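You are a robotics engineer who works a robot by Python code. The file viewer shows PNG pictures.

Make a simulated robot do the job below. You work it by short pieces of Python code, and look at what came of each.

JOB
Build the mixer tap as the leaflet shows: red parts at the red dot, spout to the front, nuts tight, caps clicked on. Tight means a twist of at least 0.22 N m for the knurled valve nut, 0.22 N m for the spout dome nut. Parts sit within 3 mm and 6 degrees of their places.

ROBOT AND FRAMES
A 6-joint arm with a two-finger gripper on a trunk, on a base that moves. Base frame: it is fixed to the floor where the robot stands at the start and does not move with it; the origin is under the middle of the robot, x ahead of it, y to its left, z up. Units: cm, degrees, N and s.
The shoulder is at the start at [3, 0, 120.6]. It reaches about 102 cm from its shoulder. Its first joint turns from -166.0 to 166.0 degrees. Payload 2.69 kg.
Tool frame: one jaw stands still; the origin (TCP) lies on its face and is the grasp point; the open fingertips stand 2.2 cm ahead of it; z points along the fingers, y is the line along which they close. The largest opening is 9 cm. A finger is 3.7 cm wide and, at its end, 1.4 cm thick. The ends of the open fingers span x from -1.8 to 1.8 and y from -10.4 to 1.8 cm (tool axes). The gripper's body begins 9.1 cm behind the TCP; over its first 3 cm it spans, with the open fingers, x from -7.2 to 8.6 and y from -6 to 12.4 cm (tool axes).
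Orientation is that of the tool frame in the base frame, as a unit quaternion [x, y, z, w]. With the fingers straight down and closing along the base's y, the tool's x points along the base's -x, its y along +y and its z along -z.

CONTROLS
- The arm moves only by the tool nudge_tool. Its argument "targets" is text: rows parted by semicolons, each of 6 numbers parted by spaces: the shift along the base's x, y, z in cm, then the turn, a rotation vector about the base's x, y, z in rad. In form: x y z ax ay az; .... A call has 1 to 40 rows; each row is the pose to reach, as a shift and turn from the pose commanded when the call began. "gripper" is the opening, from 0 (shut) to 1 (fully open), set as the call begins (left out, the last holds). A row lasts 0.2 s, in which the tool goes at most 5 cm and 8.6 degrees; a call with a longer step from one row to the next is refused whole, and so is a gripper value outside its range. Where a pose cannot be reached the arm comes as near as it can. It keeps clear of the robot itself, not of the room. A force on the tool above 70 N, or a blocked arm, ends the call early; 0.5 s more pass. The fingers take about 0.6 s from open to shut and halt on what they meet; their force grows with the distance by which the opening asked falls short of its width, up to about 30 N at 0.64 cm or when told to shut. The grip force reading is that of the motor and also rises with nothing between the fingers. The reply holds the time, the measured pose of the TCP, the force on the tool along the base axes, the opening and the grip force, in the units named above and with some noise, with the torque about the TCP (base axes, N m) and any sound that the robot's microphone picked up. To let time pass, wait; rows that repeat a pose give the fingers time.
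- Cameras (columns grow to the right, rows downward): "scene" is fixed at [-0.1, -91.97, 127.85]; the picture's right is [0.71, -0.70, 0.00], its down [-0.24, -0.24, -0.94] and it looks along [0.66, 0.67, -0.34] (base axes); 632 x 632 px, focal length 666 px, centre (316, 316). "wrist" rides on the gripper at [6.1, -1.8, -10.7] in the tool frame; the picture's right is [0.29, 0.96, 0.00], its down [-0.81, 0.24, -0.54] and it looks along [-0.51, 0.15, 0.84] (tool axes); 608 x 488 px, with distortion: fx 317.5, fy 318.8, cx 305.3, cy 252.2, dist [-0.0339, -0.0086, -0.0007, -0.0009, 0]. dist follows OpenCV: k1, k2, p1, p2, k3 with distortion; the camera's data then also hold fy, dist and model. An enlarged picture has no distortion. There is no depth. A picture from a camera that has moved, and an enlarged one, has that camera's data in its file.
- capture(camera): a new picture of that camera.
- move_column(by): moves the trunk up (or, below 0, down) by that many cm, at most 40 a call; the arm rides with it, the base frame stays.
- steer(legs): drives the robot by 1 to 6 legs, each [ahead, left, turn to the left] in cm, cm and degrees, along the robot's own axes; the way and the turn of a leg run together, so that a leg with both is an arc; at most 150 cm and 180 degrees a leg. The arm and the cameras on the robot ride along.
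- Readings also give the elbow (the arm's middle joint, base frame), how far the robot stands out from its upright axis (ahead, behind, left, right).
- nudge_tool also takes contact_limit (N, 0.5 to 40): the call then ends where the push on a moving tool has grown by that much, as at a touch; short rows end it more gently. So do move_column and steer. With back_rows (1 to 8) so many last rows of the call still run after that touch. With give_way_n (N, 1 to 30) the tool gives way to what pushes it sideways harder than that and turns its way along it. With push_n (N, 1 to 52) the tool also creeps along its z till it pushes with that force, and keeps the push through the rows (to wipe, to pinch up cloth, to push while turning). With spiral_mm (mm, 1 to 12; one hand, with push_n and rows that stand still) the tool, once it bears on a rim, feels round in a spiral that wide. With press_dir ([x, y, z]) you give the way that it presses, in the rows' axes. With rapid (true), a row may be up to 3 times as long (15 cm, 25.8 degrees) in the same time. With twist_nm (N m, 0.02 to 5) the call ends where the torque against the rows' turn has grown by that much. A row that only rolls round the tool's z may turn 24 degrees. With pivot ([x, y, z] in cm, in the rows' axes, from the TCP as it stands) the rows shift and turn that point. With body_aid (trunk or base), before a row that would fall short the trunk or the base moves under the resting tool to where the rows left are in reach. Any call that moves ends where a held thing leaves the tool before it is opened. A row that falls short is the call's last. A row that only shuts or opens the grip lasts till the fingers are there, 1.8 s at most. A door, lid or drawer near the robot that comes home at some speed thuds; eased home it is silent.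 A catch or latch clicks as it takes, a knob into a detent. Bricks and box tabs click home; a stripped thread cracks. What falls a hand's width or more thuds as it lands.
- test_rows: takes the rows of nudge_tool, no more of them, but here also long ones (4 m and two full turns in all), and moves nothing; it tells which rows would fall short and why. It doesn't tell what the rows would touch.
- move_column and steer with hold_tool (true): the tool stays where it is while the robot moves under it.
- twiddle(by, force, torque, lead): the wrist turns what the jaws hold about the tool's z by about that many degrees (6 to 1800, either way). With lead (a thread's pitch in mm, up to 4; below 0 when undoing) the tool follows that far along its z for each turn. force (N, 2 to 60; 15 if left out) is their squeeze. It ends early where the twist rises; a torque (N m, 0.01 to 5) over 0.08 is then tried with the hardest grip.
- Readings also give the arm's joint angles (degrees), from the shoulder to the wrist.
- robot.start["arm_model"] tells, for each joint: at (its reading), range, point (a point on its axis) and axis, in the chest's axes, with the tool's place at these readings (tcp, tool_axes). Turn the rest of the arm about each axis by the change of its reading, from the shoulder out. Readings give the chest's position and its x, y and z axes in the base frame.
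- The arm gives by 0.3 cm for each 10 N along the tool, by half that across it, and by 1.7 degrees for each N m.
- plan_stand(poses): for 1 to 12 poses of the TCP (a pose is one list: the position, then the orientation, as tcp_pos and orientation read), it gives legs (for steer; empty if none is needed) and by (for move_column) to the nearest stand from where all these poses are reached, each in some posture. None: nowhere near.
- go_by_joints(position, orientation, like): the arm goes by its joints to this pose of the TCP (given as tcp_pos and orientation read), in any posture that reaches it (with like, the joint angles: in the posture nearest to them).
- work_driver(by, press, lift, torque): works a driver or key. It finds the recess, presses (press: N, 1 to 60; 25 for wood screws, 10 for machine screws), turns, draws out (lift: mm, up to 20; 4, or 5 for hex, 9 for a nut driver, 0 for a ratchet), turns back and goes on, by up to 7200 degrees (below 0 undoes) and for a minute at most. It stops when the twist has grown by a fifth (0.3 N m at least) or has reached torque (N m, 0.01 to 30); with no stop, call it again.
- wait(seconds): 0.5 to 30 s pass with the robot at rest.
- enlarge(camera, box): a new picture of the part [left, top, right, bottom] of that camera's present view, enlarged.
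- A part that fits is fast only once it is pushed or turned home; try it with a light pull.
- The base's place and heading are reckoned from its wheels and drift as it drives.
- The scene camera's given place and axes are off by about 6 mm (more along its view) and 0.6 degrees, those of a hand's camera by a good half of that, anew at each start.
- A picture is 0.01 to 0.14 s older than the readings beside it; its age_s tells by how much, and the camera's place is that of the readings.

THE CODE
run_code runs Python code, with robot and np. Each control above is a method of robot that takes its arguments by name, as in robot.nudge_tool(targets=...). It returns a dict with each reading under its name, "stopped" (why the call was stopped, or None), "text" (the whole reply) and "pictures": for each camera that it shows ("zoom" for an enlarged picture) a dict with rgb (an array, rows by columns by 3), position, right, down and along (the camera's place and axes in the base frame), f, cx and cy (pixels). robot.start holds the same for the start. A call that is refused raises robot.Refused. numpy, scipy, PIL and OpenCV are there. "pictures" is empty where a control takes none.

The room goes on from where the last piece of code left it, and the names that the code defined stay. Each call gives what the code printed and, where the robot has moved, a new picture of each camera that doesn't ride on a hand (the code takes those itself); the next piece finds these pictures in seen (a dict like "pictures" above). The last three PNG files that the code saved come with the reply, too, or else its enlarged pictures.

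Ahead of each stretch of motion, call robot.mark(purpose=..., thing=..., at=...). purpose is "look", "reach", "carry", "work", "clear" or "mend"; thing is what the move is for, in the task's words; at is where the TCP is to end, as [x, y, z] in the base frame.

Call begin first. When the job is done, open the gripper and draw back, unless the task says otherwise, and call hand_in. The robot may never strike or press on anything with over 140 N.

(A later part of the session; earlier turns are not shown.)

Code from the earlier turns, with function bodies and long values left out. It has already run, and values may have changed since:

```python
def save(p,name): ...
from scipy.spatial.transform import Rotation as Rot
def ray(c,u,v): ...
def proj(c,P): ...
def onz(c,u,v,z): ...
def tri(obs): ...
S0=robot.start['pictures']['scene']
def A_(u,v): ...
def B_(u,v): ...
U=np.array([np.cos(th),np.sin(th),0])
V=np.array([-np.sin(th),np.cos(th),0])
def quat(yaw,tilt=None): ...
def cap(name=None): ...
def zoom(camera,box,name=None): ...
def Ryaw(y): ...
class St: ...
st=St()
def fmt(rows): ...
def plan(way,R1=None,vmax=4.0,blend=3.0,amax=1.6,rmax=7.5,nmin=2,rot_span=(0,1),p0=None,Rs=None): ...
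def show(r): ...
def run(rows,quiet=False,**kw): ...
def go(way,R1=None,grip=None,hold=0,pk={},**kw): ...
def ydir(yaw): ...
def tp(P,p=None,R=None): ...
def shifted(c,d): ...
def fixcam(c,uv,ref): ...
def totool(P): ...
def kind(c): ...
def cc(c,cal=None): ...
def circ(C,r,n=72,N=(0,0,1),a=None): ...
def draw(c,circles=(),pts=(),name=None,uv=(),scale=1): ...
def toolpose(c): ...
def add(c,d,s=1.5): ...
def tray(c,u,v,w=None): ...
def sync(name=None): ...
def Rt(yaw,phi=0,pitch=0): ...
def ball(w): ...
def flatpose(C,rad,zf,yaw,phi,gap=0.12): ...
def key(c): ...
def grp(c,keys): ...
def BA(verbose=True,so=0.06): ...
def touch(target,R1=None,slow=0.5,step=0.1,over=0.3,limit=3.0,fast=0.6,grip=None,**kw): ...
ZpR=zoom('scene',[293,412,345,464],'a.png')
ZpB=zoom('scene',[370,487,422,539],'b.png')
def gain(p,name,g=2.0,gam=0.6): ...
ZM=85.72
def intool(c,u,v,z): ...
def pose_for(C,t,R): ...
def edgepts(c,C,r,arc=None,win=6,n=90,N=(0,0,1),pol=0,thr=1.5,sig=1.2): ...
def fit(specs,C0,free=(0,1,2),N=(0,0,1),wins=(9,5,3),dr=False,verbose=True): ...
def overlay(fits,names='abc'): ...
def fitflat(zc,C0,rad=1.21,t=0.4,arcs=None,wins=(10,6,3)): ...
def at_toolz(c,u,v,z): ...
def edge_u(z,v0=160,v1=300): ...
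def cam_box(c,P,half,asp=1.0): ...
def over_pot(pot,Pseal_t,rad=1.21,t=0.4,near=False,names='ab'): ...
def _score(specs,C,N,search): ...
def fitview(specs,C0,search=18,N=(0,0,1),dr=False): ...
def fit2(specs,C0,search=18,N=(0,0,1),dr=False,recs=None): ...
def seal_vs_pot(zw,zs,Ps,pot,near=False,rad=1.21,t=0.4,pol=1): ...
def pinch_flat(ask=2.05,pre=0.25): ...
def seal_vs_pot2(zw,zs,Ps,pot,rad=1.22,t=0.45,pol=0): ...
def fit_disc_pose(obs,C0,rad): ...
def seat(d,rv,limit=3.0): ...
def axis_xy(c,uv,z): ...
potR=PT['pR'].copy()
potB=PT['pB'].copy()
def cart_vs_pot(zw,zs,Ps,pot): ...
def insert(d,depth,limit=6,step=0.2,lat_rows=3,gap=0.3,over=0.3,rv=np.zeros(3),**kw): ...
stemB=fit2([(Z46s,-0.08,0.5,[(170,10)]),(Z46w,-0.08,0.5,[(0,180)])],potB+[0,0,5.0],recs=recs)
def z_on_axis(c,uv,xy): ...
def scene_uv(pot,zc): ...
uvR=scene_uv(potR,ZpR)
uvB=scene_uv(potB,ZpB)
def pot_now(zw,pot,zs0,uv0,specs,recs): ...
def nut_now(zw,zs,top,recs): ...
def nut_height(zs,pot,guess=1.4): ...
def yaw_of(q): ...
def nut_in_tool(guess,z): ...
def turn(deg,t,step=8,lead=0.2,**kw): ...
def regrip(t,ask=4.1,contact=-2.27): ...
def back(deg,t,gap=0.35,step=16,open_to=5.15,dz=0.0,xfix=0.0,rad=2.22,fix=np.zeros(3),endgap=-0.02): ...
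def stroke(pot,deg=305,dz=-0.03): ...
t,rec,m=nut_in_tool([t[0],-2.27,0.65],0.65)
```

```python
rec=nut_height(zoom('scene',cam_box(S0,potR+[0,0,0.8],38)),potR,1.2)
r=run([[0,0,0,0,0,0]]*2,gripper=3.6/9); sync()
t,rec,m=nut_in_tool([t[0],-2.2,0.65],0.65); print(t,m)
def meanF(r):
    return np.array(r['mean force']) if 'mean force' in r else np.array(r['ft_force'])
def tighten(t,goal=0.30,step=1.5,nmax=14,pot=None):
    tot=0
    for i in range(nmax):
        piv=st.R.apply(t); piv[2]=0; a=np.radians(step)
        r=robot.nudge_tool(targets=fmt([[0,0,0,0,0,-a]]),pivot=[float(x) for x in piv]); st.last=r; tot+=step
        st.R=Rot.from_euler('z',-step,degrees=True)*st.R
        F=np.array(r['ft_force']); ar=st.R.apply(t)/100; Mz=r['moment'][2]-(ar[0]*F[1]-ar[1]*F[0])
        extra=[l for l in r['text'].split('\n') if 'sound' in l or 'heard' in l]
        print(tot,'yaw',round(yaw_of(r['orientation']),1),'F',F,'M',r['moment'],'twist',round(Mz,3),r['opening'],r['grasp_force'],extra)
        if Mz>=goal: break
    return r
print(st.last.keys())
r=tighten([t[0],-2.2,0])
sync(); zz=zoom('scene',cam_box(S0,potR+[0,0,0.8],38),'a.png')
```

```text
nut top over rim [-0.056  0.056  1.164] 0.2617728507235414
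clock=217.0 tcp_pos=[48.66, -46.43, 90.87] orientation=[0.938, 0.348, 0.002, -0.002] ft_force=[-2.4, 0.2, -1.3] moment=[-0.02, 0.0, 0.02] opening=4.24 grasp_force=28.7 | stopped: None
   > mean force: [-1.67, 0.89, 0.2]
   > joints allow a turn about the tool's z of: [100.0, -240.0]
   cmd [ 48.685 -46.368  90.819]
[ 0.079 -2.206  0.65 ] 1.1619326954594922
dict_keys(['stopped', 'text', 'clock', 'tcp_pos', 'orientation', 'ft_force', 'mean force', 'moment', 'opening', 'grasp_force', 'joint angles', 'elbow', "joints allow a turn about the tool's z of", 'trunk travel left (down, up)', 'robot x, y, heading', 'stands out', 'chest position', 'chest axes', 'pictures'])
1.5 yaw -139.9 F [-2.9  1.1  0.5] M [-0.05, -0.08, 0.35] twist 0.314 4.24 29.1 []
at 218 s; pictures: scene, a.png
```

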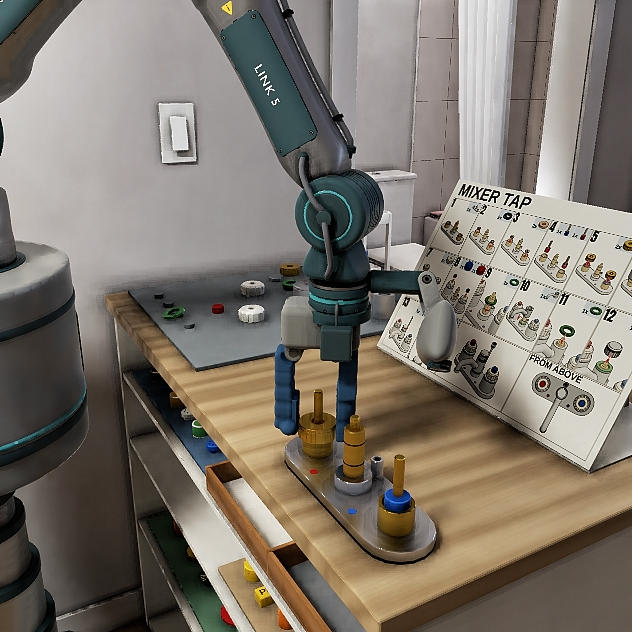

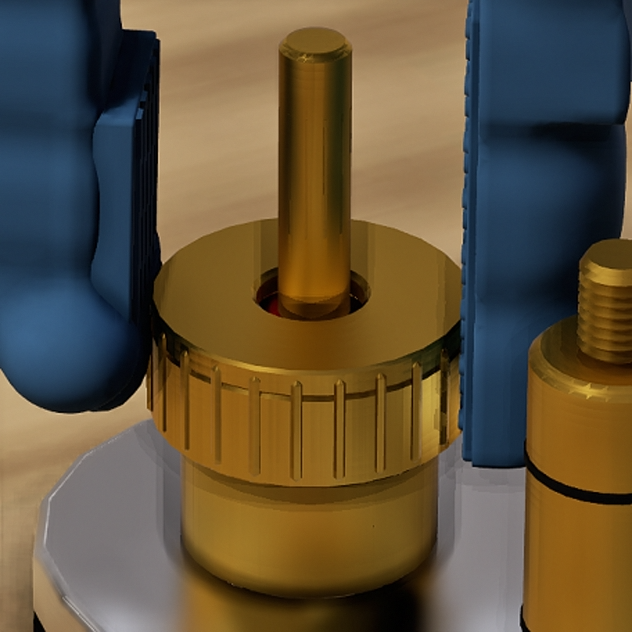

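```python
def plan(way,R1=None,vmax=4.0,blend=3.0,amax=1.6,rmax=7.5,nmin=2,rot_span=(0,1),dyaw=None,p0=None,Rs=None):
    p0=st.p if p0 is None else p0; Rs=st.R if Rs is None else Rs
    pts=[np.array(p0,float)]+[np.array(w,float) for w in way]; path=[pts[0]]
    for i in range(1,len(pts)-1):
        a,b,c=pts[i-1],pts[i],pts[i+1]; la,lc=np.linalg.norm(b-a),np.linalg.norm(c-b)
        bl=blend[i-1] if hasattr(blend,'__len__') else blend
        s=b+(a-b)/la*min(bl,la*(1 if i==1 else .5)); e=b+(c-b)/lc*min(bl,lc*(1 if i==len(pts)-2 else .5))
        for t in np.linspace(0,1,15): path.append((1-t)**2*s+2*t*(1-t)*b+t*t*e)
    path.append(pts[-1]); path=np.array(path)
    s=np.r_[0,np.cumsum(np.linalg.norm(np.diff(path,axis=0),axis=1))]; Ltot=s[-1]
    Rd=Rot.identity() if R1 is None else R1*Rs.inv()
    if dyaw is None: rv=Rd.as_rotvec(); ang=np.degrees(np.linalg.norm(rv)); rot=lambda g: rv*g
    else:   # long way round: yaw by about dyaw, the small rest on top
        y=Rd.apply([1,0,0]); a=np.degrees(np.arctan2(y[1],y[0])); a+=360*np.round((dyaw-a)/360)
        rest=(Rd*Rot.from_euler('z',-a,degrees=True)).as_rotvec(); ang=abs(a)+np.degrees(np.linalg.norm(rest))
        rot=lambda g: (Rot.from_rotvec(rest*g)*Rot.from_euler('z',a*g,degrees=True)).as_rotvec()
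    for n in range(nmin,41):
        k=np.arange(n)+0.5; na=max(1,min(vmax/amax,n/2))
        w=np.minimum(1,np.minimum(k,n-k)/na); f=np.cumsum(w)/w.sum()
        g=np.clip((f-rot_span[0])/(rot_span[1]-rot_span[0]),0,1); df=np.diff(np.r_[0,f])*Ltot
        if df.max()<=vmax and np.abs(np.diff(np.r_[0,df,0])).max()<=amax*1.05 and (np.diff(np.r_[0,g])*ang).max()<=rmax: break
    else: raise Exception('too long')
    return [np.r_[[np.interp(fi*Ltot,s,path[:,j]) for j in range(3)]-pts[0],rot(gi)] for fi,gi in zip(f,g)]
robot.mark(purpose='clear',thing='first knurled valve nut',at=[48.9,-46.7,97.2])
e=st.R.apply([0,1,0])
r=run([[0,0,0,0,0,0],np.r_[e*0.3+[0,0,0.3],0,0,0],np.r_[e*0.35+[0,0,2],0,0,0],np.r_[e*0.35+[0,0,4.5],0,0,0],np.r_[e*0.35+[0,0,6.3],0,0,0]],gripper=5.3/9)
W64=sync(); Z64w=zoom('wrist',[130,60,400,280],'b.png')
PT=BA(verbose=False,so=0.09); print({n:PT[n] for n in ('n2','gl','rodtip','rodstand')})
N2=np.r_[PT['n2'][:2],ZM]
R=Rt(152); p=pose_for(N2+[0,0,3.0],[0,-2.6,2.2],R)
rows=plan([[52,-40,99.5],[70,-5,99],p+[-7,1.0,4],p+[0,0,3],p],R,vmax=4.2,amax=1.0,blend=[4,10,5,2.5],rot_span=(0.02,0.62),dyaw=292,rmax=17)
print(len(rows)); P=np.array([x[:3] for x in rows])+st.p
for x,q in list(zip(rows,P))[::2]: print(q,round(q@U,1),round(q@V,1),round(yaw_of((Rot.from_rotvec(x[3:])*st.R).as_quat())))
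print(robot.test_rows(targets=fmt(rows))['text'])
```

```text
clock=219.3 tcp_pos=[48.71, -46.74, 97.06] orientation=[0.941, 0.339, 0.001, -0.002] ft_force=[-0.4, 0.2, 0.5] moment=[0.01, -0.02, 0.01] opening=5.31 grasp_force=0.1 | stopped: None
   > joints allow a turn about the tool's z of: [90.0, -240.0]
   cmd [ 48.957 -46.745  96.979]
{'n2': array([95.479, 12.054, 87.515]), 'gl': array([90.241, 10.588, 86.5  ]), 'rodtip': array([96.972,  6.655, 96.929]), 'rodstand': array([96.912,  6.605, 88.65 ])}
33
[ 49.057 -46.367  97.063] 59.3 -32.3 -140
[ 50.097 -44.119  97.924] 59.7 -29.9 -132
[ 52.186 -39.714  99.201] 60.6 -25.1 -101
[ 54.668 -34.812  99.426] 61.7 -19.7 -67
[ 57.187 -29.915  99.356] 62.9 -14.3 -33
[ 59.705 -25.017  99.286] 64.1 -8.9 0
[ 62.224 -20.12   99.216] 65.3 -3.6 34
[ 64.743 -15.223  99.146] 66.5 1.8 68
[ 67.386 -10.395  99.01 ] 67.8 7.2 102
[70.464 -5.847 98.633] 69.6 12.3 136
[73.969 -1.649 98.007] 71.9 17.3 152
[77.846  2.164 97.145] 74.7 22.0 152
[81.852  5.822 96.198] 77.6 26.5 152
[86.051  9.234 95.243] 80.8 30.9 152
[91.278 10.184 94.346] 85.6 33.2 152
[94.18   9.769 92.226] 88.6 33.5 152
[94.259  9.758 90.92 ] 88.6 33.5 152
would fall short: row 14, 15, 16, 17, 18, 19, 20, 21, 22, 23, 24, 25, 26, 27, 28, 29, 30, 31, 32, 33 (row 14: joint 6 at its end (1 is at the shoulder); short by 1.0 cm and 103.0 degrees; another posture of the arm reaches the last pose; with body_aid the robot looks for a place from which the rows are in reach)
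at 219 s; pictures: scene, b.png
```

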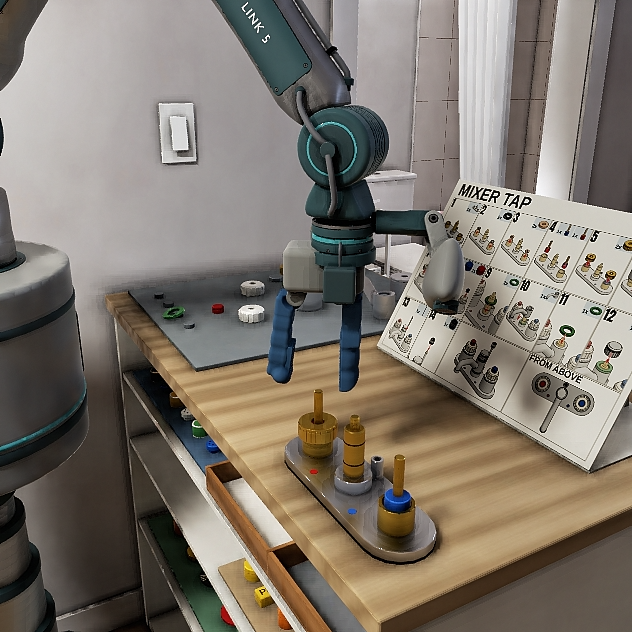

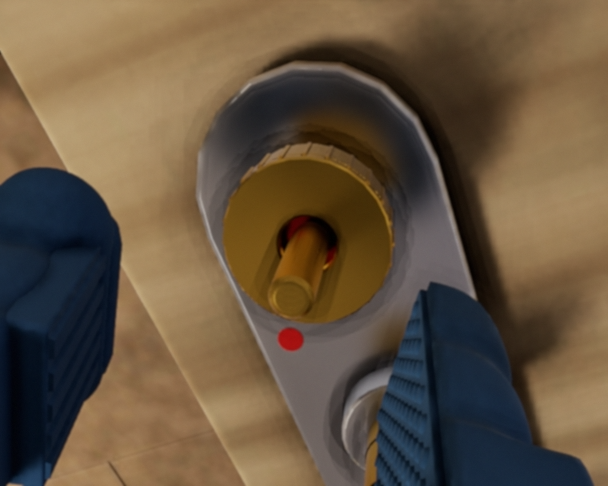

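```python
def unwrap(rows):
    out=[];prev=np.zeros(3)
    for x in rows:
        x=np.array(x,float); v=x[3:]; a=np.linalg.norm(v)
        if a>1e-6:
            c=[v,v*(a-2*np.pi)/a]; x[3:]=min(c,key=lambda q:np.linalg.norm(q-prev))
        prev=x[3:]; out.append(x)
    return out
_plan=plan
def plan(*a,**k): return unwrap(_plan(*a,**k))
rows=plan([[52,-40,99.5],[70,-5,99],p+[-7,1.0,4],p+[0,0,3],p],R,vmax=4.2,amax=1.0,blend=[4,10,5,2.5],rot_span=(0.02,0.66),dyaw=292,rmax=19)
t_=robot.test_rows(targets=fmt(rows))['text']; print(len(rows),t_)
if 'every row' in t_:
    robot.mark(purpose='reach',thing='second knurled valve nut',at=[float(p[0]),float(p[1]),88.4])
    r=run(rows,rapid=True); print(r['joint angles'])
    W65=sync('c.png'); print(st.p,p)
    Z65w=zoom('wrist',[170,125,330,253]); Z65s=zoom('scene',[255,195,345,285],'b.png')
    Cn,uv,rec1,med=fitview([(Z65w,0,2.19,[(330,210)]),(Z65w,-0.08,0.717,[(180,360)])],np.r_[N2[:2],ZM+1.8],search=30); cn=onz(cc(Z65w),*uv,ZM+1.8); print(cn,med); overlay([rec1])
```

```text
29 every row is in reach
clock=226.2 tcp_pos=[94.1, 9.89, 91.01] orientation=[0.97, -0.243, 0.0, 0.002] ft_force=[-0.3, 0.4, -0.2] moment=[-0.01, 0.01, 0.0] opening=5.31 grasp_force=0.0 | stopped: None
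   > joints allow a turn about the tool's z of: [310.0, -20.0]
   cmd [94.259  9.758 90.92 ]
[-5.7, 60.8, 0.0, 70.6, -0.2, 48.5, -145.9]
[94.234  9.592 91.065] [94.259  9.758 90.92 ]
[95.518 12.123 87.52 ] 0.5212140716118991
at 226 s; pictures: scene, c.png, b.png, a.png
```

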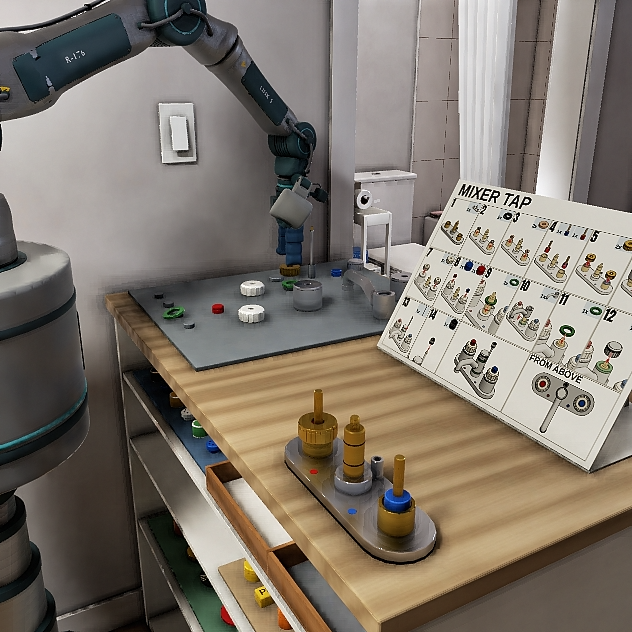

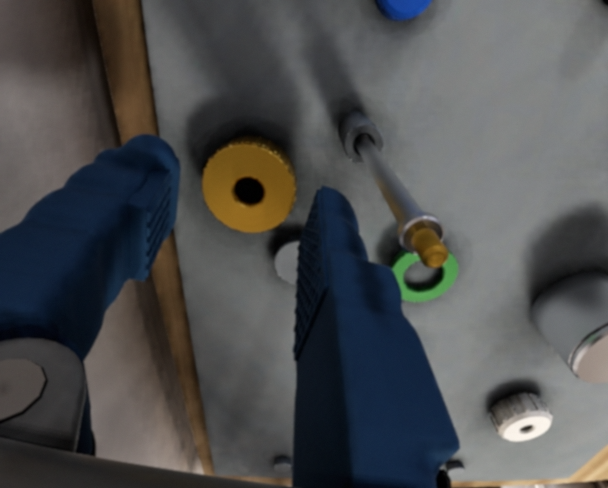

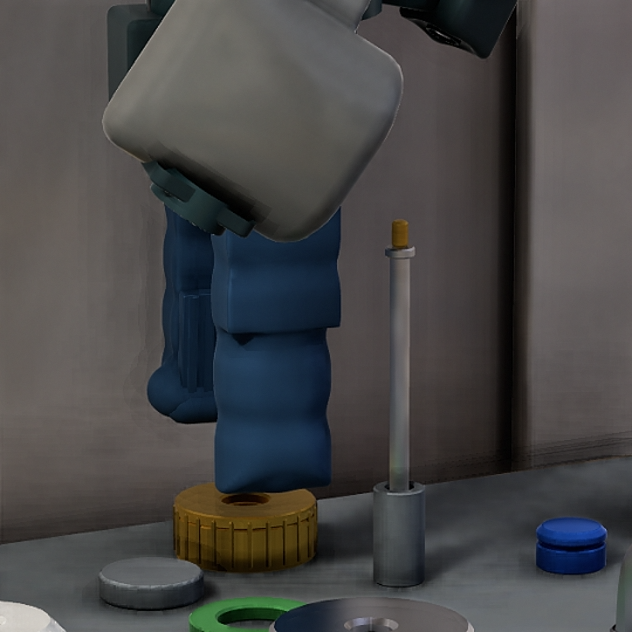

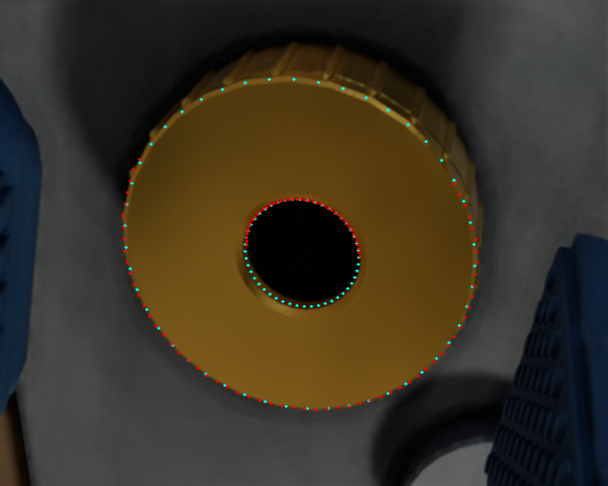

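```python
Z65r=zoom('wrist',[320,95,480,285]); 
RT,e=tri([(cc(W65),436,256),(cc(Z65s),401,222)]); print(RT,e)
p=pose_for(np.r_[cn[:2],ZM+0.45],[0.15,-2.34,2.2],R); print(p-st.p,'rod tip in tool there',R.inv().apply(RT-p))
add(W65,{'rodtip':(436,256),'rodstand':(363,143),'g2':(425,274.5),'h1':(527,428.5)},0.7); add(Z65w,{'n2':tuple(proj(cc(Z65w),cn))},2)
r=go([p+[0,0,1.6],p],R,pk=dict(vmax=1.0,amax=0.5,blend=0.5),contact_limit=4)
W66=sync(); Z66s=zoom('scene',[255,195,345,285],'b.png')
if r['stopped'] is None:
    r=run([[0,0,0,0,0,0]]*3,gripper=3.85/9)
    W66=cap(); Z66w=zoom('wrist',[170,150,340,290])
    Cn,uv,rec1,med=fitview([(Z66w,0,2.19,[(30,150),(220,320)]),(Z66w,-0.08,0.717,[(180,360)])],cn); nut_top=intool(Z66w,*uv,ZM+1.8); print(nut_top,med); overlay([rec1],'c')
```

```text
[97.001  6.648 96.949] [0.01872618142750227, 0.018726181427511694]
[ 0.054  0.535 -2.695] rod tip in tool there [ 4.029  1.797 -8.579]
clock=227.9 tcp_pos=[94.26, 10.37, 88.5] orientation=[0.97, -0.243, 0.0, 0.002] ft_force=[-0.1, -1.0, 0.5] moment=[0.02, -0.03, 0.04] opening=5.31 grasp_force=0.0 | stopped: None
   > joints allow a turn about the tool's z of: [310.0, -20.0]
   cmd [94.287 10.127 88.37 ]
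clock=229.3 tcp_pos=[94.3, 10.33, 88.36] orientation=[0.97, -0.243, -0.001, 0.003] ft_force=[-0.6, 0.6, 1.1] moment=[0.01, -0.01, -0.01] opening=4.31 grasp_force=17.9 | stopped: None
   > mean force: [0.04, 0.02, 0.55]
   > joints allow a turn about the tool's z of: [310.0, -20.0]
   cmd [94.461 10.308 88.386]
[ 0.073 -2.201  0.823] 0.5305021067232317
at 229 s; pictures: scene, b.png, c.png
```

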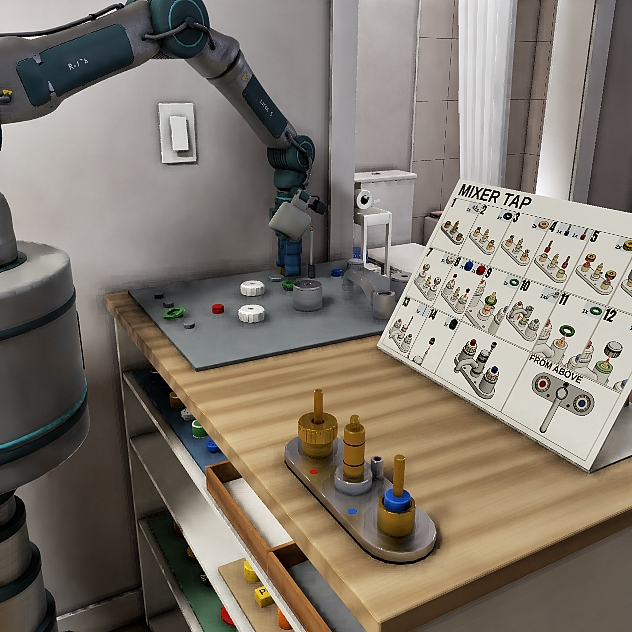

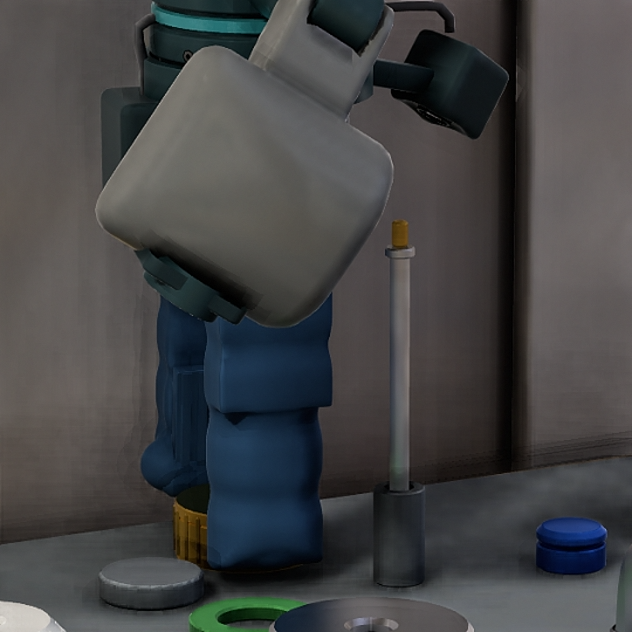

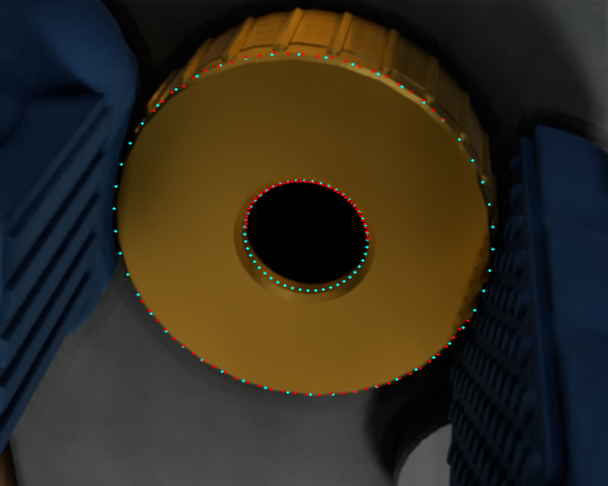

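```python
ZpB2=zoom('scene',[358,448,448,538])
_,uvB2,rec,m=fitview([(ZpB2,0,1.745,[(150,215),(325,30)]),(ZpB2,-0.06,1.8,[(20,160)]),(ZpB2,-2.55,1.79,[(30,150)])],potB); print(z_on_axis(ZpB2,uvB2,potB)-z_on_axis(ZpB,uvB,potB),m)
nut_t=nut_top+[0,0,1.8]
R=Rt(76); p=pose_for(stemB+[0,0,1.2],nut_t,R)
robot.mark(purpose='carry',thing='second knurled valve nut',at=[float(p[0]),float(p[1]),91.3])
rows=plan([st.p+[-0.5,0.2,5],[82,6,97.5],p+[9,5,2],p+[0,0,1.5],p],R,vmax=4.3,amax=1.0,blend=[2.5,6,8,1.2],rot_span=(0.22,0.9))
print(len(rows),robot.test_rows(targets=fmt(rows))['text'])
r=run(rows); print(r['joint angles'])
W67=sync(); Ps=st.p+st.R.apply(nut_t)
Z67w=zoom('wrist',[170,90,380,290]); Z67s=zoom('scene',cam_box(S0,stemB+[0,0,0.7],46))
def nut_now(zw,zs,top,recs):
    return fit2([(zs,0,2.17,[(250,350)]),(zs,0,0.82,[(20,160)]),(zs,-1.76,2.2,[(20,110)]),(zw,0,2.19,[(30,150),(220,320)]),(zw,-0.08,0.717,[(180,360)])],top,recs=recs,search=25)
recs=[]
Cn=nut_now(Z67w,Z67s,Ps+[0,0,1.8],recs)
Cp_=pot_now(Z67w,potB,ZpB2,uvB2,[(0,1.745,[(210,350)]),(0,1.435,[(220,340)]),(-2.55,1.79,[(235,325)])],recs); overlay(recs)
d=Cp_-(Cn-[0,0,1.8]); print(d)
nut_top_t=st.R.inv().apply(Cn-st.p); print(nut_top_t)
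```

```text
[-0.023  0.03   0.106] 1.2339943083644689
27 every row is in reach
clock=235.7 tcp_pos=[41.06, -59.45, 97.62] orientation=[-0.615, 0.788, 0.002, 0.0] ft_force=[0.0, 0.7, -1.5] moment=[0.0, -0.01, -0.01] opening=4.31 grasp_force=17.4 | stopped: None
   > joints allow a turn about the tool's z of: [320.0, -20.0]
   cmd [ 41.085 -59.343  97.677]
[76.7, 49.6, 0.0, 82.7, 0.0, 47.6, -152.6]
fit2 [ 43.082 -60.192  96.604] miss 0.045 [([330.6, 191.5], 0.25, 0.0), ([256.0, 314.3], 0.74, 0.0)]
pot [ 43.165 -59.771  88.884] miss 0.067 0.28382423621229125
[ 0.083  0.422 -5.92 ]
[ 0.017 -2.204  0.904]
at 236 s; pictures: scene, a.png, b.png
```

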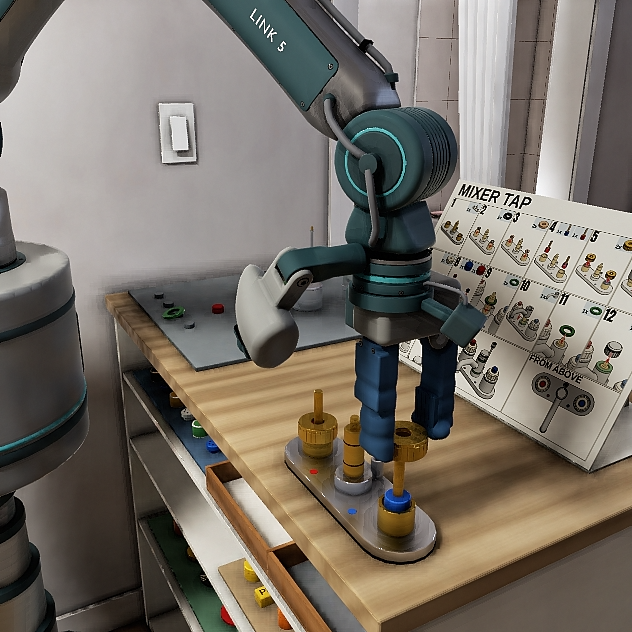

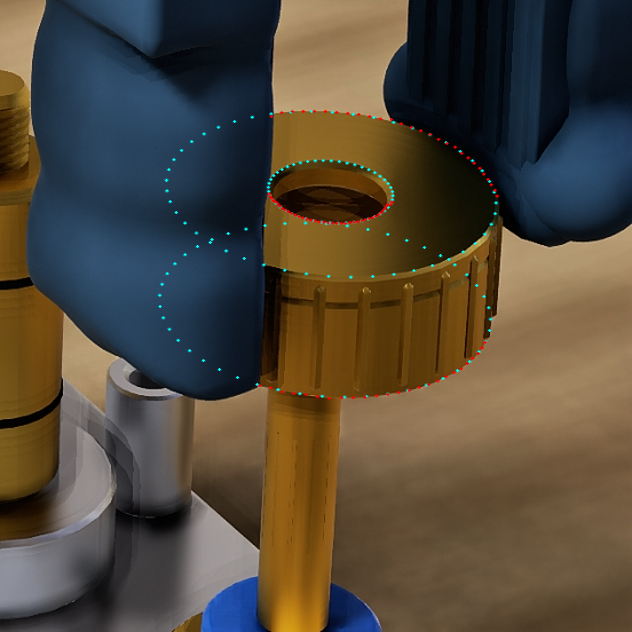

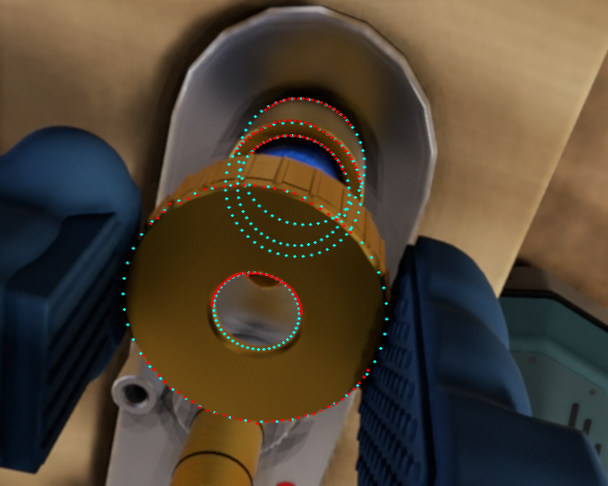

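```python
rv=(Rt(76)*st.R.inv()).as_rotvec(); print(np.degrees(rv))
zs=np.r_[0.4,0.8,1.3,1.8,2.1,2.4,2.7,3.1,3.6,4.1,4.6,5.1,-d[2]-0.45]
r=run([np.r_[(d[:2]+[0.05,0.0])*min(1,(i+1)/3),-z,rv*min(1,(i+1)/3)] for i,z in enumerate(zs)],contact_limit=4)
W68=sync(); top=st.p+st.R.apply(nut_top_t)
Z68w=zoom('wrist',[170,100,360,290]); Z68s=zoom('scene',cam_box(S0,potB+[0,0,0.8],45))
recs=[]
Cn=nut_now(Z68w,Z68s,top,recs)
Cp_=pot_now(Z68w,potB,ZpB2,uvB2,[(-2.55,1.79,[(235,325)])],recs); overlay(recs)
d=Cp_-(Cn-[0,0,1.8]); print(d)
```

```text
[-0.175  0.    -0.027]
clock=238.8 tcp_pos=[41.06, -58.83, 92.24] orientation=[-0.615, 0.788, 0.002, 0.0] ft_force=[0.3, 0.0, -0.9] moment=[0.01, 0.06, 0.01] opening=4.31 grasp_force=17.7 | stopped: None
   > joints allow a turn about the tool's z of: [320.0, -20.0]
   cmd [ 41.08  -59.224  92.04 ]
fit2 [ 43.119 -59.621  91.284] miss 0.058 [([307.5, 205.2], 0.3, 0.0), ([280.0, 305.3], 0.74, 0.0)]
pot [ 43.099 -59.825  88.94 ] miss 0.076 0.27494935031838497
[-0.021 -0.204 -0.545]
at 239 s; pictures: scene, a.png, b.png
```

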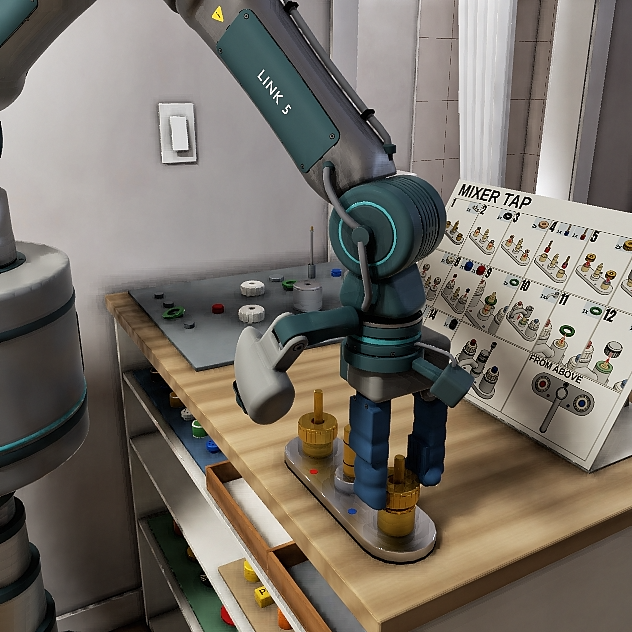

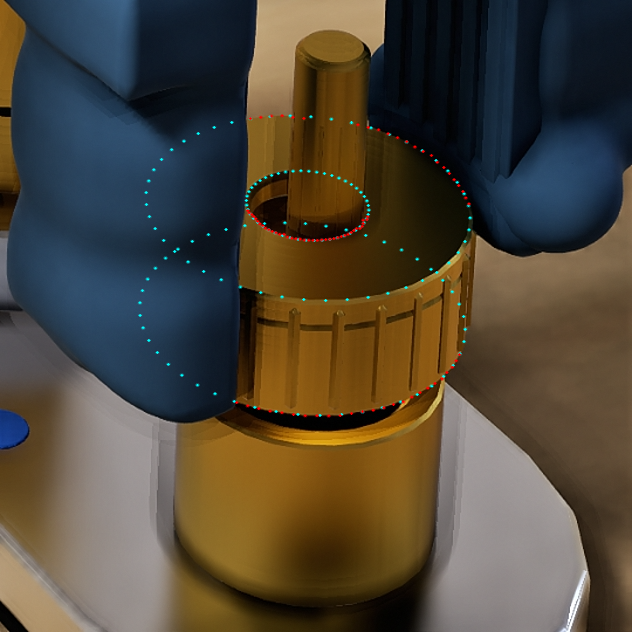

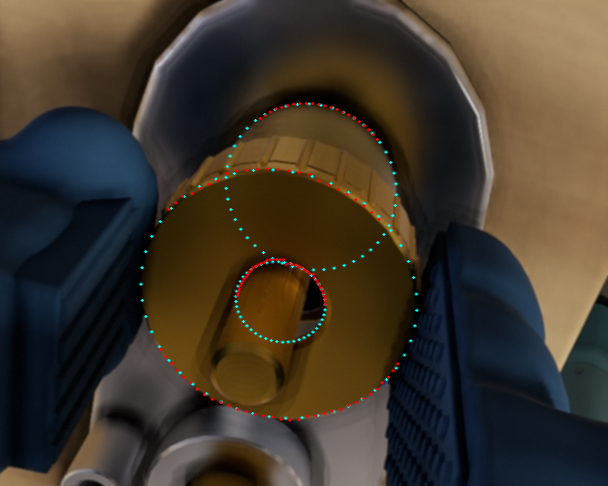

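```python
robot.mark(purpose='work',thing='second knurled valve nut',at=[float(st.p[0]),float(st.p[1]),91.1])
zr=st.last['tcp_pos'][2]; dz0=d[2]
r=run([np.r_[[-0.01,-0.14],-z,0,0,0] for z in np.arange(0.12,1.3,0.12)],contact_limit=6); print('past the rim',zr-r['tcp_pos'][2]+dz0)
W69=sync(); top=st.p+st.R.apply(nut_top_t)
Z69w=zoom('wrist',[170,100,360,290]); Z69s=zoom('scene',cam_box(S0,potB+[0,0,0.8],45))
recs=[]
Cn=nut_now(Z69w,Z69s,top,recs)
Cp_=pot_now(Z69w,potB,ZpB2,uvB2,[(-2.55,1.79,[(235,325)])],recs); overlay(recs)
d=Cp_-(Cn-[0,0,1.8]); print(d)
```

```text
clock=241.3 tcp_pos=[40.85, -59.22, 91.44] orientation=[-0.615, 0.788, 0.001, 0.001] ft_force=[1.5, 0.3, -1.0] moment=[-0.01, -0.06, 0.06] opening=4.26 grasp_force=17.3 | stopped: stopped in row 10: the force on the tool changed by as much as was asked; the commanded pose now lies on the row's line, as far along as the tool got
   > joints allow a turn about the tool's z of: [320.0, -20.0]
   > stopped in row 10: the force on the tool changed by as much as was asked; the commanded pose now lies on the row's line, as far along as the tool got
   cmd [ 40.85 -59.22  91.44]
past the rim 0.25548916905634655
fit2 [ 43.05  -59.847  90.532] miss 0.008 [([317.1, 263.2], 0.5, 0.0), ([279.9, 305.7], 0.42, 0.0)]
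pot [ 42.986 -59.866  89.038] miss 0.002 0.618199988225044
[-0.064 -0.019  0.306]
at 241 s; pictures: scene, a.png, b.png
```

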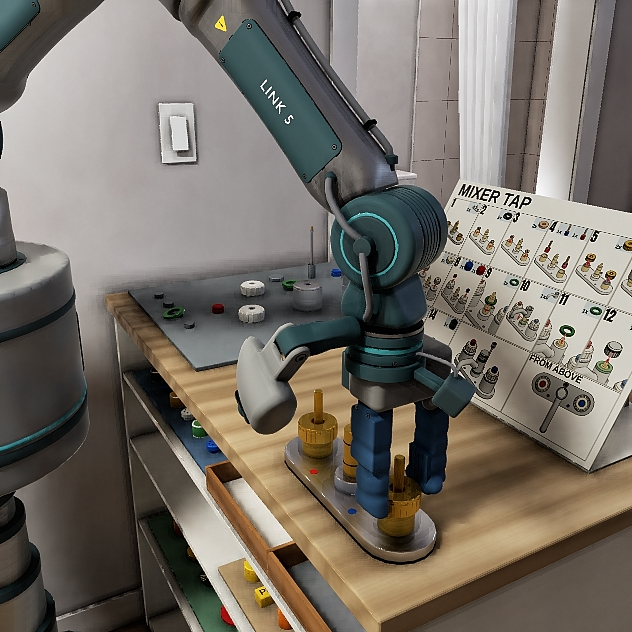

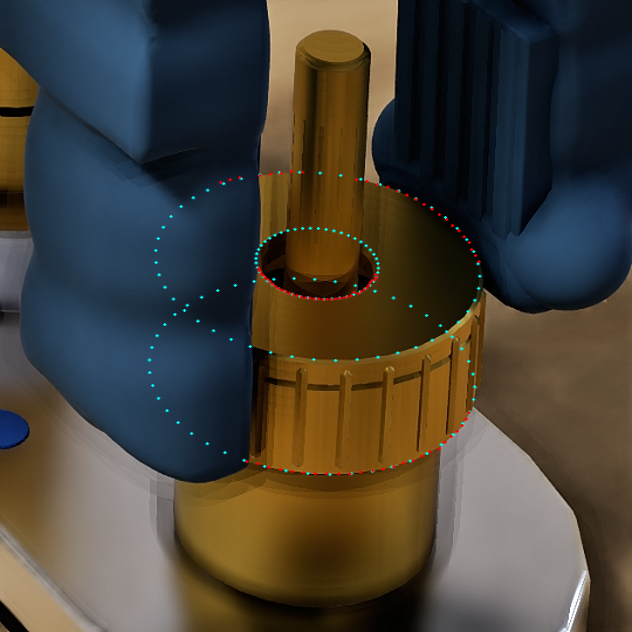

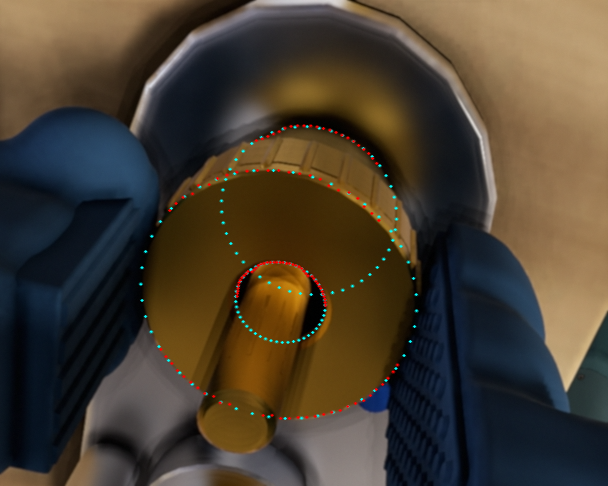

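```python
def nut_height(zs,pot,guess=1.4):
    _,uv,rec,m=fitview([(zs,0,2.17,[(290,350)]),(zs,0,0.82,[(20,160)]),(zs,-1.76,2.2,[(20,110)])],pot+[0,0,guess],search=35)
    rim=z_on_axis(ZpR if pot[1]>-50 else ZpB,uvR if pot[1]>-50 else uvB,pot)
    P=z_on_axis(zs,uv,pot); print('nut top over rim',P-rim,m); return rec
nut_height(Z69s,potB,1.6)
t,rec,m=nut_in_tool([0,-2.22,0.88],0.88); print(t,m)
r=turn(310,[t[0],-2.2,0],step=8.4,lead=0.15,give_way_n=3,twist_nm=0.22)
def stroke(pot,deg=310,dz=-0.03,zt=0.8,guess=1.3):
    t,rec,m=nut_in_tool([0,-2.24,zt],zt)
    r=back(deg,[t[0],-2.21],xfix=t[0],dz=dz)
    t,rec,m=nut_in_tool([0,-2.3,zt],zt); print(t,m)
    nut_height(zoom('scene',cam_box(S0,pot+[0,0,0.8],45),'b.png'),pot,guess)
    r=regrip(t,ask=4.03,contact=-2.24)
    t,rec,m=nut_in_tool([t[0],-2.24,zt],zt); print(t,m)
    r=turn(deg,[t[0],-2.2,0],step=8.4,lead=0.15,give_way_n=3,twist_nm=0.2)
    zoom('scene',cam_box(S0,pot+[0,0,0.8],45),'a.png'); return r,t
if r['stopped'] is None:
    r,t=stroke(potB,dz=-0.15,zt=0.75,guess=1.5)
```

```text
nut top over rim [-0.002  0.003  1.643] 0.2559883185808939
[ 0.048 -2.199  0.88 ] 0.41412687178063656
clock=249.2 tcp_pos=[41.22, -60.94, 91.33] orientation=[0.89, -0.457, 0.011, 0.003] ft_force=[3.7, -3.1, -2.1] moment=[-0.18, 0.06, -0.06] opening=4.24 grasp_force=16.0 | stopped: None
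   > joints allow a turn about the tool's z of: [10.0, -330.0]
   yaw 75.9 -> 125.6 j7 156.8 twist about the axis 0.042
clock=254.3 tcp_pos=[40.9, -58.97, 91.09] orientation=[-0.616, 0.788, -0.006, -0.008] ft_force=[-0.6, 0.7, -0.1] moment=[0.02, 0.02, 0.01] opening=5.16 grasp_force=0.0 | stopped: None
   > joints allow a turn about the tool's z of: [320.0, -20.0]
   j7 -151.8
[ 0.108 -2.299  0.75 ] 0.5886037599542048
nut top over rim [-0.002  0.003  1.511] 0.22705752980284838
clock=255.0 tcp_pos=[40.93, -59.01, 91.05] orientation=[-0.616, 0.788, -0.007, -0.008] ft_force=[1.4, -1.8, -0.4] moment=[-0.03, -0.03, 0.0] opening=4.36 grasp_force=14.6 | stopped: None
   > mean force: [1.0, -0.26, -0.08]
   > joints allow a turn about the tool's z of: [320.0, -20.0]
   cmd [ 40.975 -59.139  91.194]
[ 0.05  -2.253  0.75 ] 1.0207626114996833
clock=262.8 tcp_pos=[41.31, -60.94, 91.0] orientation=[0.886, -0.464, 0.015, 0.008] ft_force=[3.3, 0.7, -0.9] moment=[-0.03, -0.07, 0.0] opening=4.26 grasp_force=11.2 | stopped: None
   > joints allow a turn about the tool's z of: [10.0, -330.0]
   yaw 76.0 -> 124.7 j7 157.6 twist about the axis 0.027
at 263 s; pictures: scene, b.png, a.png
```

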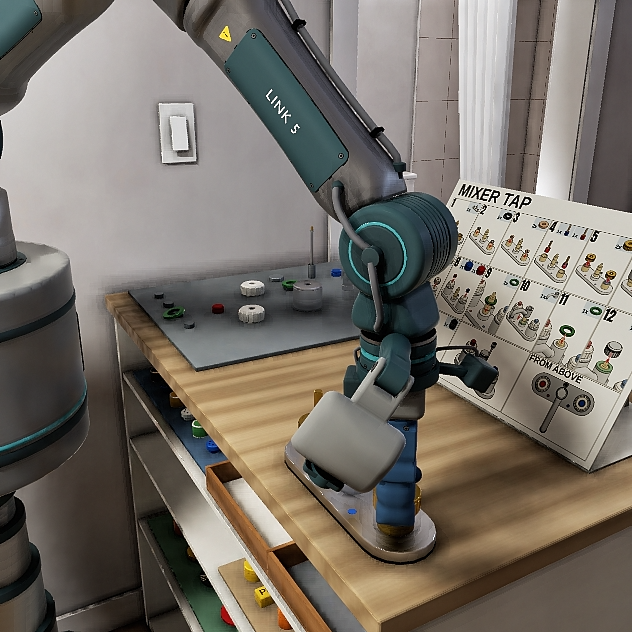

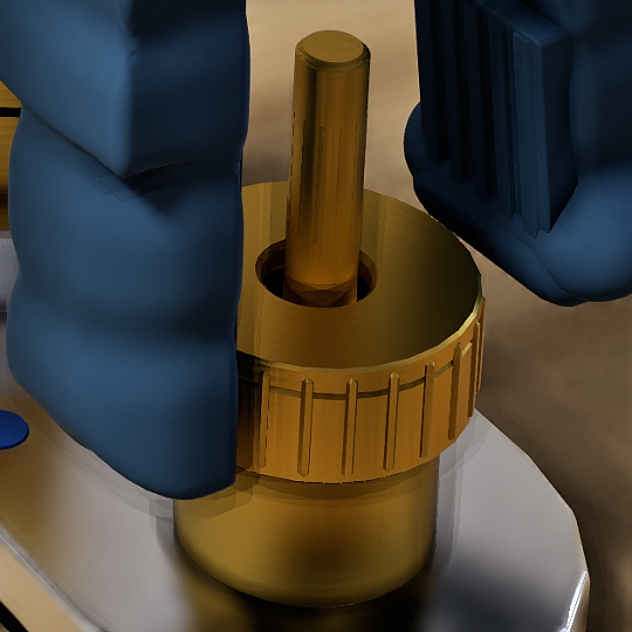

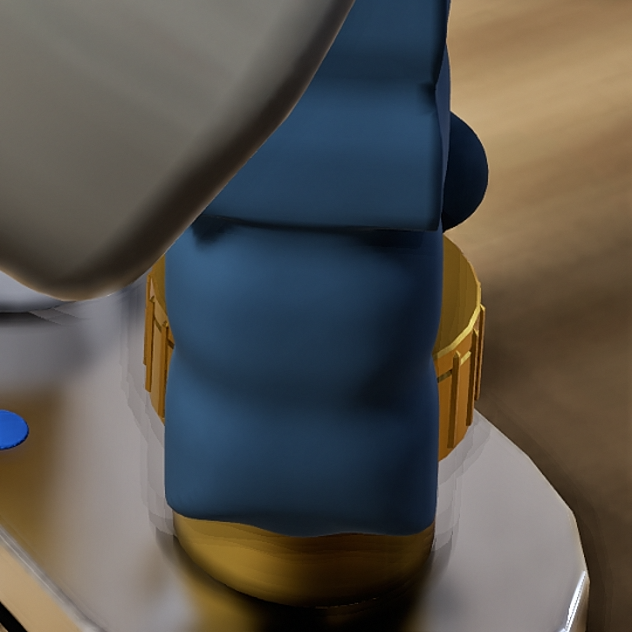

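```python
def back(deg,t,zt_new,gap=0.35,step=16,open_to=5.15,rad=2.21,endgap=0.0):
    """open and swing anticlockwise round the thing whose axis passes through tool point t, levelling the hand"""
    C=st.p+st.R.apply(t); y0=yaw_of(st.R.as_quat()); rest=(st.R*Rt(y0).inv()).as_rotvec()
    n=int(np.ceil(deg/step))+2; w=np.r_[0.33,0.67,np.ones(n-4),0.67,0.33]; f=np.cumsum(w)/w.sum(); rows=[]
    def row(fi,g,k):
        R=Rot.from_euler('z',deg*fi,degrees=True)*Rot.from_rotvec(rest*(1-k))*Rt(y0)
        tt=np.array([t[0]*(1-k),-rad-g,t[2]+(zt_new-t[2])*k]); return np.r_[C-R.apply(tt)-st.p,(R*st.R.inv()).as_rotvec()]
    rows=[row(0,gap*0.7,0)]+[row(fi,gap,min(1,fi*4)) for fi in f]+[row(1,endgap,1)]
    r=robot.nudge_tool(targets=fmt(unwrap(rows)),gripper=open_to/9,rapid=True)
    st.last=r; show(r); sync(); print('   j7',r['joint angles'][6]); return r
def stroke(pot,deg=310,zt=0.75,guess=1.3):
    t,rec,m=nut_in_tool([0,-2.24,zt],zt)
    r=back(deg,np.array([t[0],-2.21,zt]),zt)
    t,rec,m=nut_in_tool([0,-2.3,zt],zt); print(t,m)
    nut_height(zoom('scene',cam_box(S0,pot+[0,0,0.8],45),'b.png'),pot,guess)
    r=regrip(t,ask=4.03,contact=-2.24)
    t,rec,m=nut_in_tool([t[0],-2.24,zt],zt); print(t,m)
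    r=turn(deg,[t[0],-2.2,0],step=8.4,lead=0.15,give_way_n=3,twist_nm=0.2)
    zoom('scene',cam_box(S0,pot+[0,0,0.8],45),'a.png'); return r,t
r,t=stroke(potB,guess=1.38)
if r['stopped'] is None:
    r,t=stroke(potB,guess=1.25)
```

```text
clock=268.0 tcp_pos=[40.84, -58.86, 91.03] orientation=[-0.608, 0.794, 0.001, 0.003] ft_force=[0.2, -0.1, 0.4] moment=[0.04, 0.03, 0.02] opening=5.15 grasp_force=0.0 | stopped: None
   > joints allow a turn about the tool's z of: [320.0, -20.0]
   j7 -151.8
[ 0.162 -2.334  0.75 ] 1.213122319038848
nut top over rim [-0.007  0.009  1.379] 0.25573139853479365
clock=269.1 tcp_pos=[40.94, -58.99, 91.07] orientation=[-0.607, 0.795, 0.003, 0.003] ft_force=[-1.4, 1.4, 1.9] moment=[-0.03, -0.1, 0.0] opening=4.32 grasp_force=13.5 | stopped: None
   > mean force: [-1.45, 0.93, 0.54]
   > joints allow a turn about the tool's z of: [320.0, -20.0]
   cmd [ 41.124 -58.997  91.024]
[ 0.152 -2.235  0.75 ] 0.4405189547917615
clock=277.2 tcp_pos=[41.1, -60.87, 90.83] orientation=[0.885, -0.465, 0.006, 0.003] ft_force=[1.0, -1.2, 0.7] moment=[0.0, -0.03, -0.01] opening=4.31 grasp_force=13.2 | stopped: None
   > joints allow a turn about the tool's z of: [10.0, -330.0]
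   yaw 74.7 -> 124.6 j7 158.4 twist about the axis 0.024
clock=282.4 tcp_pos=[40.84, -59.03, 90.75] orientation=[-0.606, 0.796, 0.004, 0.002] ft_force=[0.4, 0.4, 0.8] moment=[0.0, 0.0, 0.01] opening=5.14 grasp_force=0.0 | stopped: None
   > joints allow a turn about the tool's z of: [320.0, -20.0]
   j7 -151.2
[ 0.023 -2.306  0.75 ] 1.1943170059854196
nut top over rim [-0.004  0.006  1.254] 0.25047314084682926
clock=283.6 tcp_pos=[40.89, -59.0, 90.73] orientation=[-0.606, 0.796, 0.0, 0.002] ft_force=[0.5, -1.8, -0.5] moment=[-0.04, 0.06, -0.02] opening=4.4 grasp_force=18.1 | stopped: None
   > mean force: [0.07, -0.49, 0.26]
   > joints allow a turn about the tool's z of: [320.0, -20.0]
   cmd [ 41.005 -59.146  90.827]
[ 0.061 -2.257  0.75 ] 1.287567198062327
clock=289.4 tcp_pos=[44.95, -60.81, 90.62] orientation=[0.854, 0.521, 0.001, 0.0] ft_force=[-0.9, -2.2, 0.1] moment=[-0.07, 0.08, 0.01] opening=4.3 grasp_force=11.6 | stopped: stopped in row 25: the torque grew by the amount asked; the commanded pose is now the measured one
   > joints allow a turn about the tool's z of: [130.0, -210.0]
   > stopped in row 25: the torque grew by the amount asked; the commanded pose is now the measured one
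   yaw 74.6 -> -117.2 j7 43.5 twist about the axis -0.042
at 289 s; pictures: scene, b.png, a.png
```

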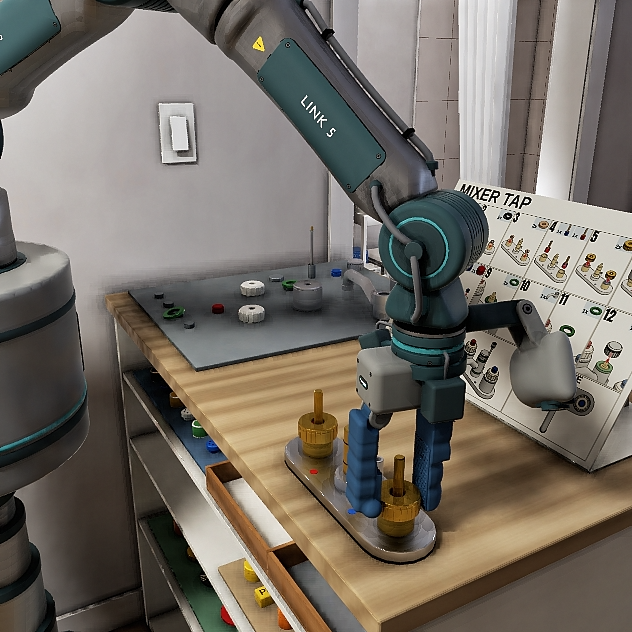

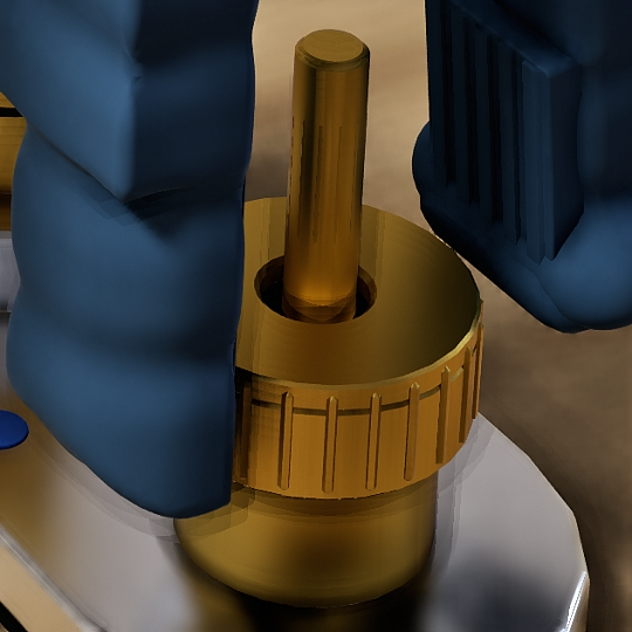

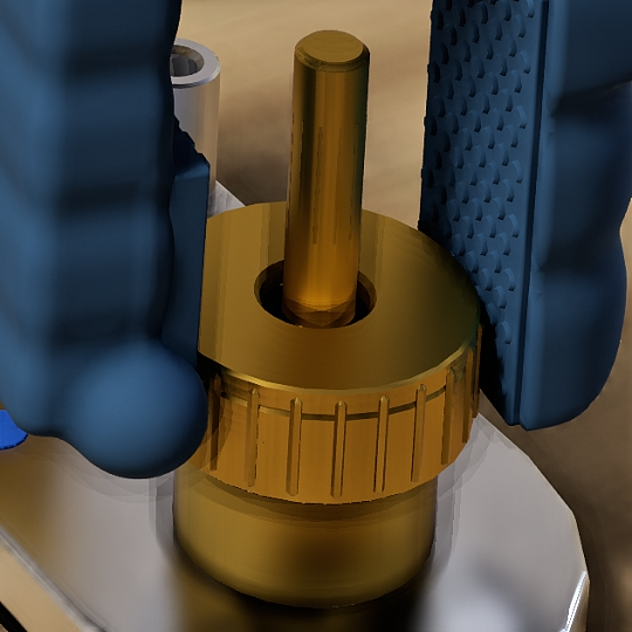

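```python
Zq0=zoom('scene',cam_box(S0,potB+[0,0,0.8],45)); rec=nut_height(Zq0,potB,1.17)
r=run([[0,0,0,0,0,0]]*2,gripper=3.6/9); sync()
t,rec,m=nut_in_tool([t[0],-2.2,0.75],0.75); print(t,m)
r=tighten([t[0],-2.2,0])
sync(); Zq1=zoom('scene',cam_box(S0,potB+[0,0,0.8],45),'a.png')
```

```text
nut top over rim [-0.005  0.007  1.177] 0.24640100518440644
clock=290.1 tcp_pos=[44.94, -60.8, 90.62] orientation=[0.854, 0.521, 0.001, 0.001] ft_force=[-1.7, -1.5, 1.5] moment=[-0.06, 0.0, 0.05] opening=4.24 grasp_force=28.9 | stopped: None
   > mean force: [-1.03, -2.83, 0.4]
   > joints allow a turn about the tool's z of: [130.0, -210.0]
   cmd [ 44.97  -60.781  90.78 ]
[ 0.07  -2.168  0.75 ] 0.9724680842501536
1.5 yaw -117.9 F [-1.7 -0.4  1.4] M [-0.09, -0.02, 0.4] twist 0.373 4.24 30.1 []
at 291 s; pictures: scene, a.png
```

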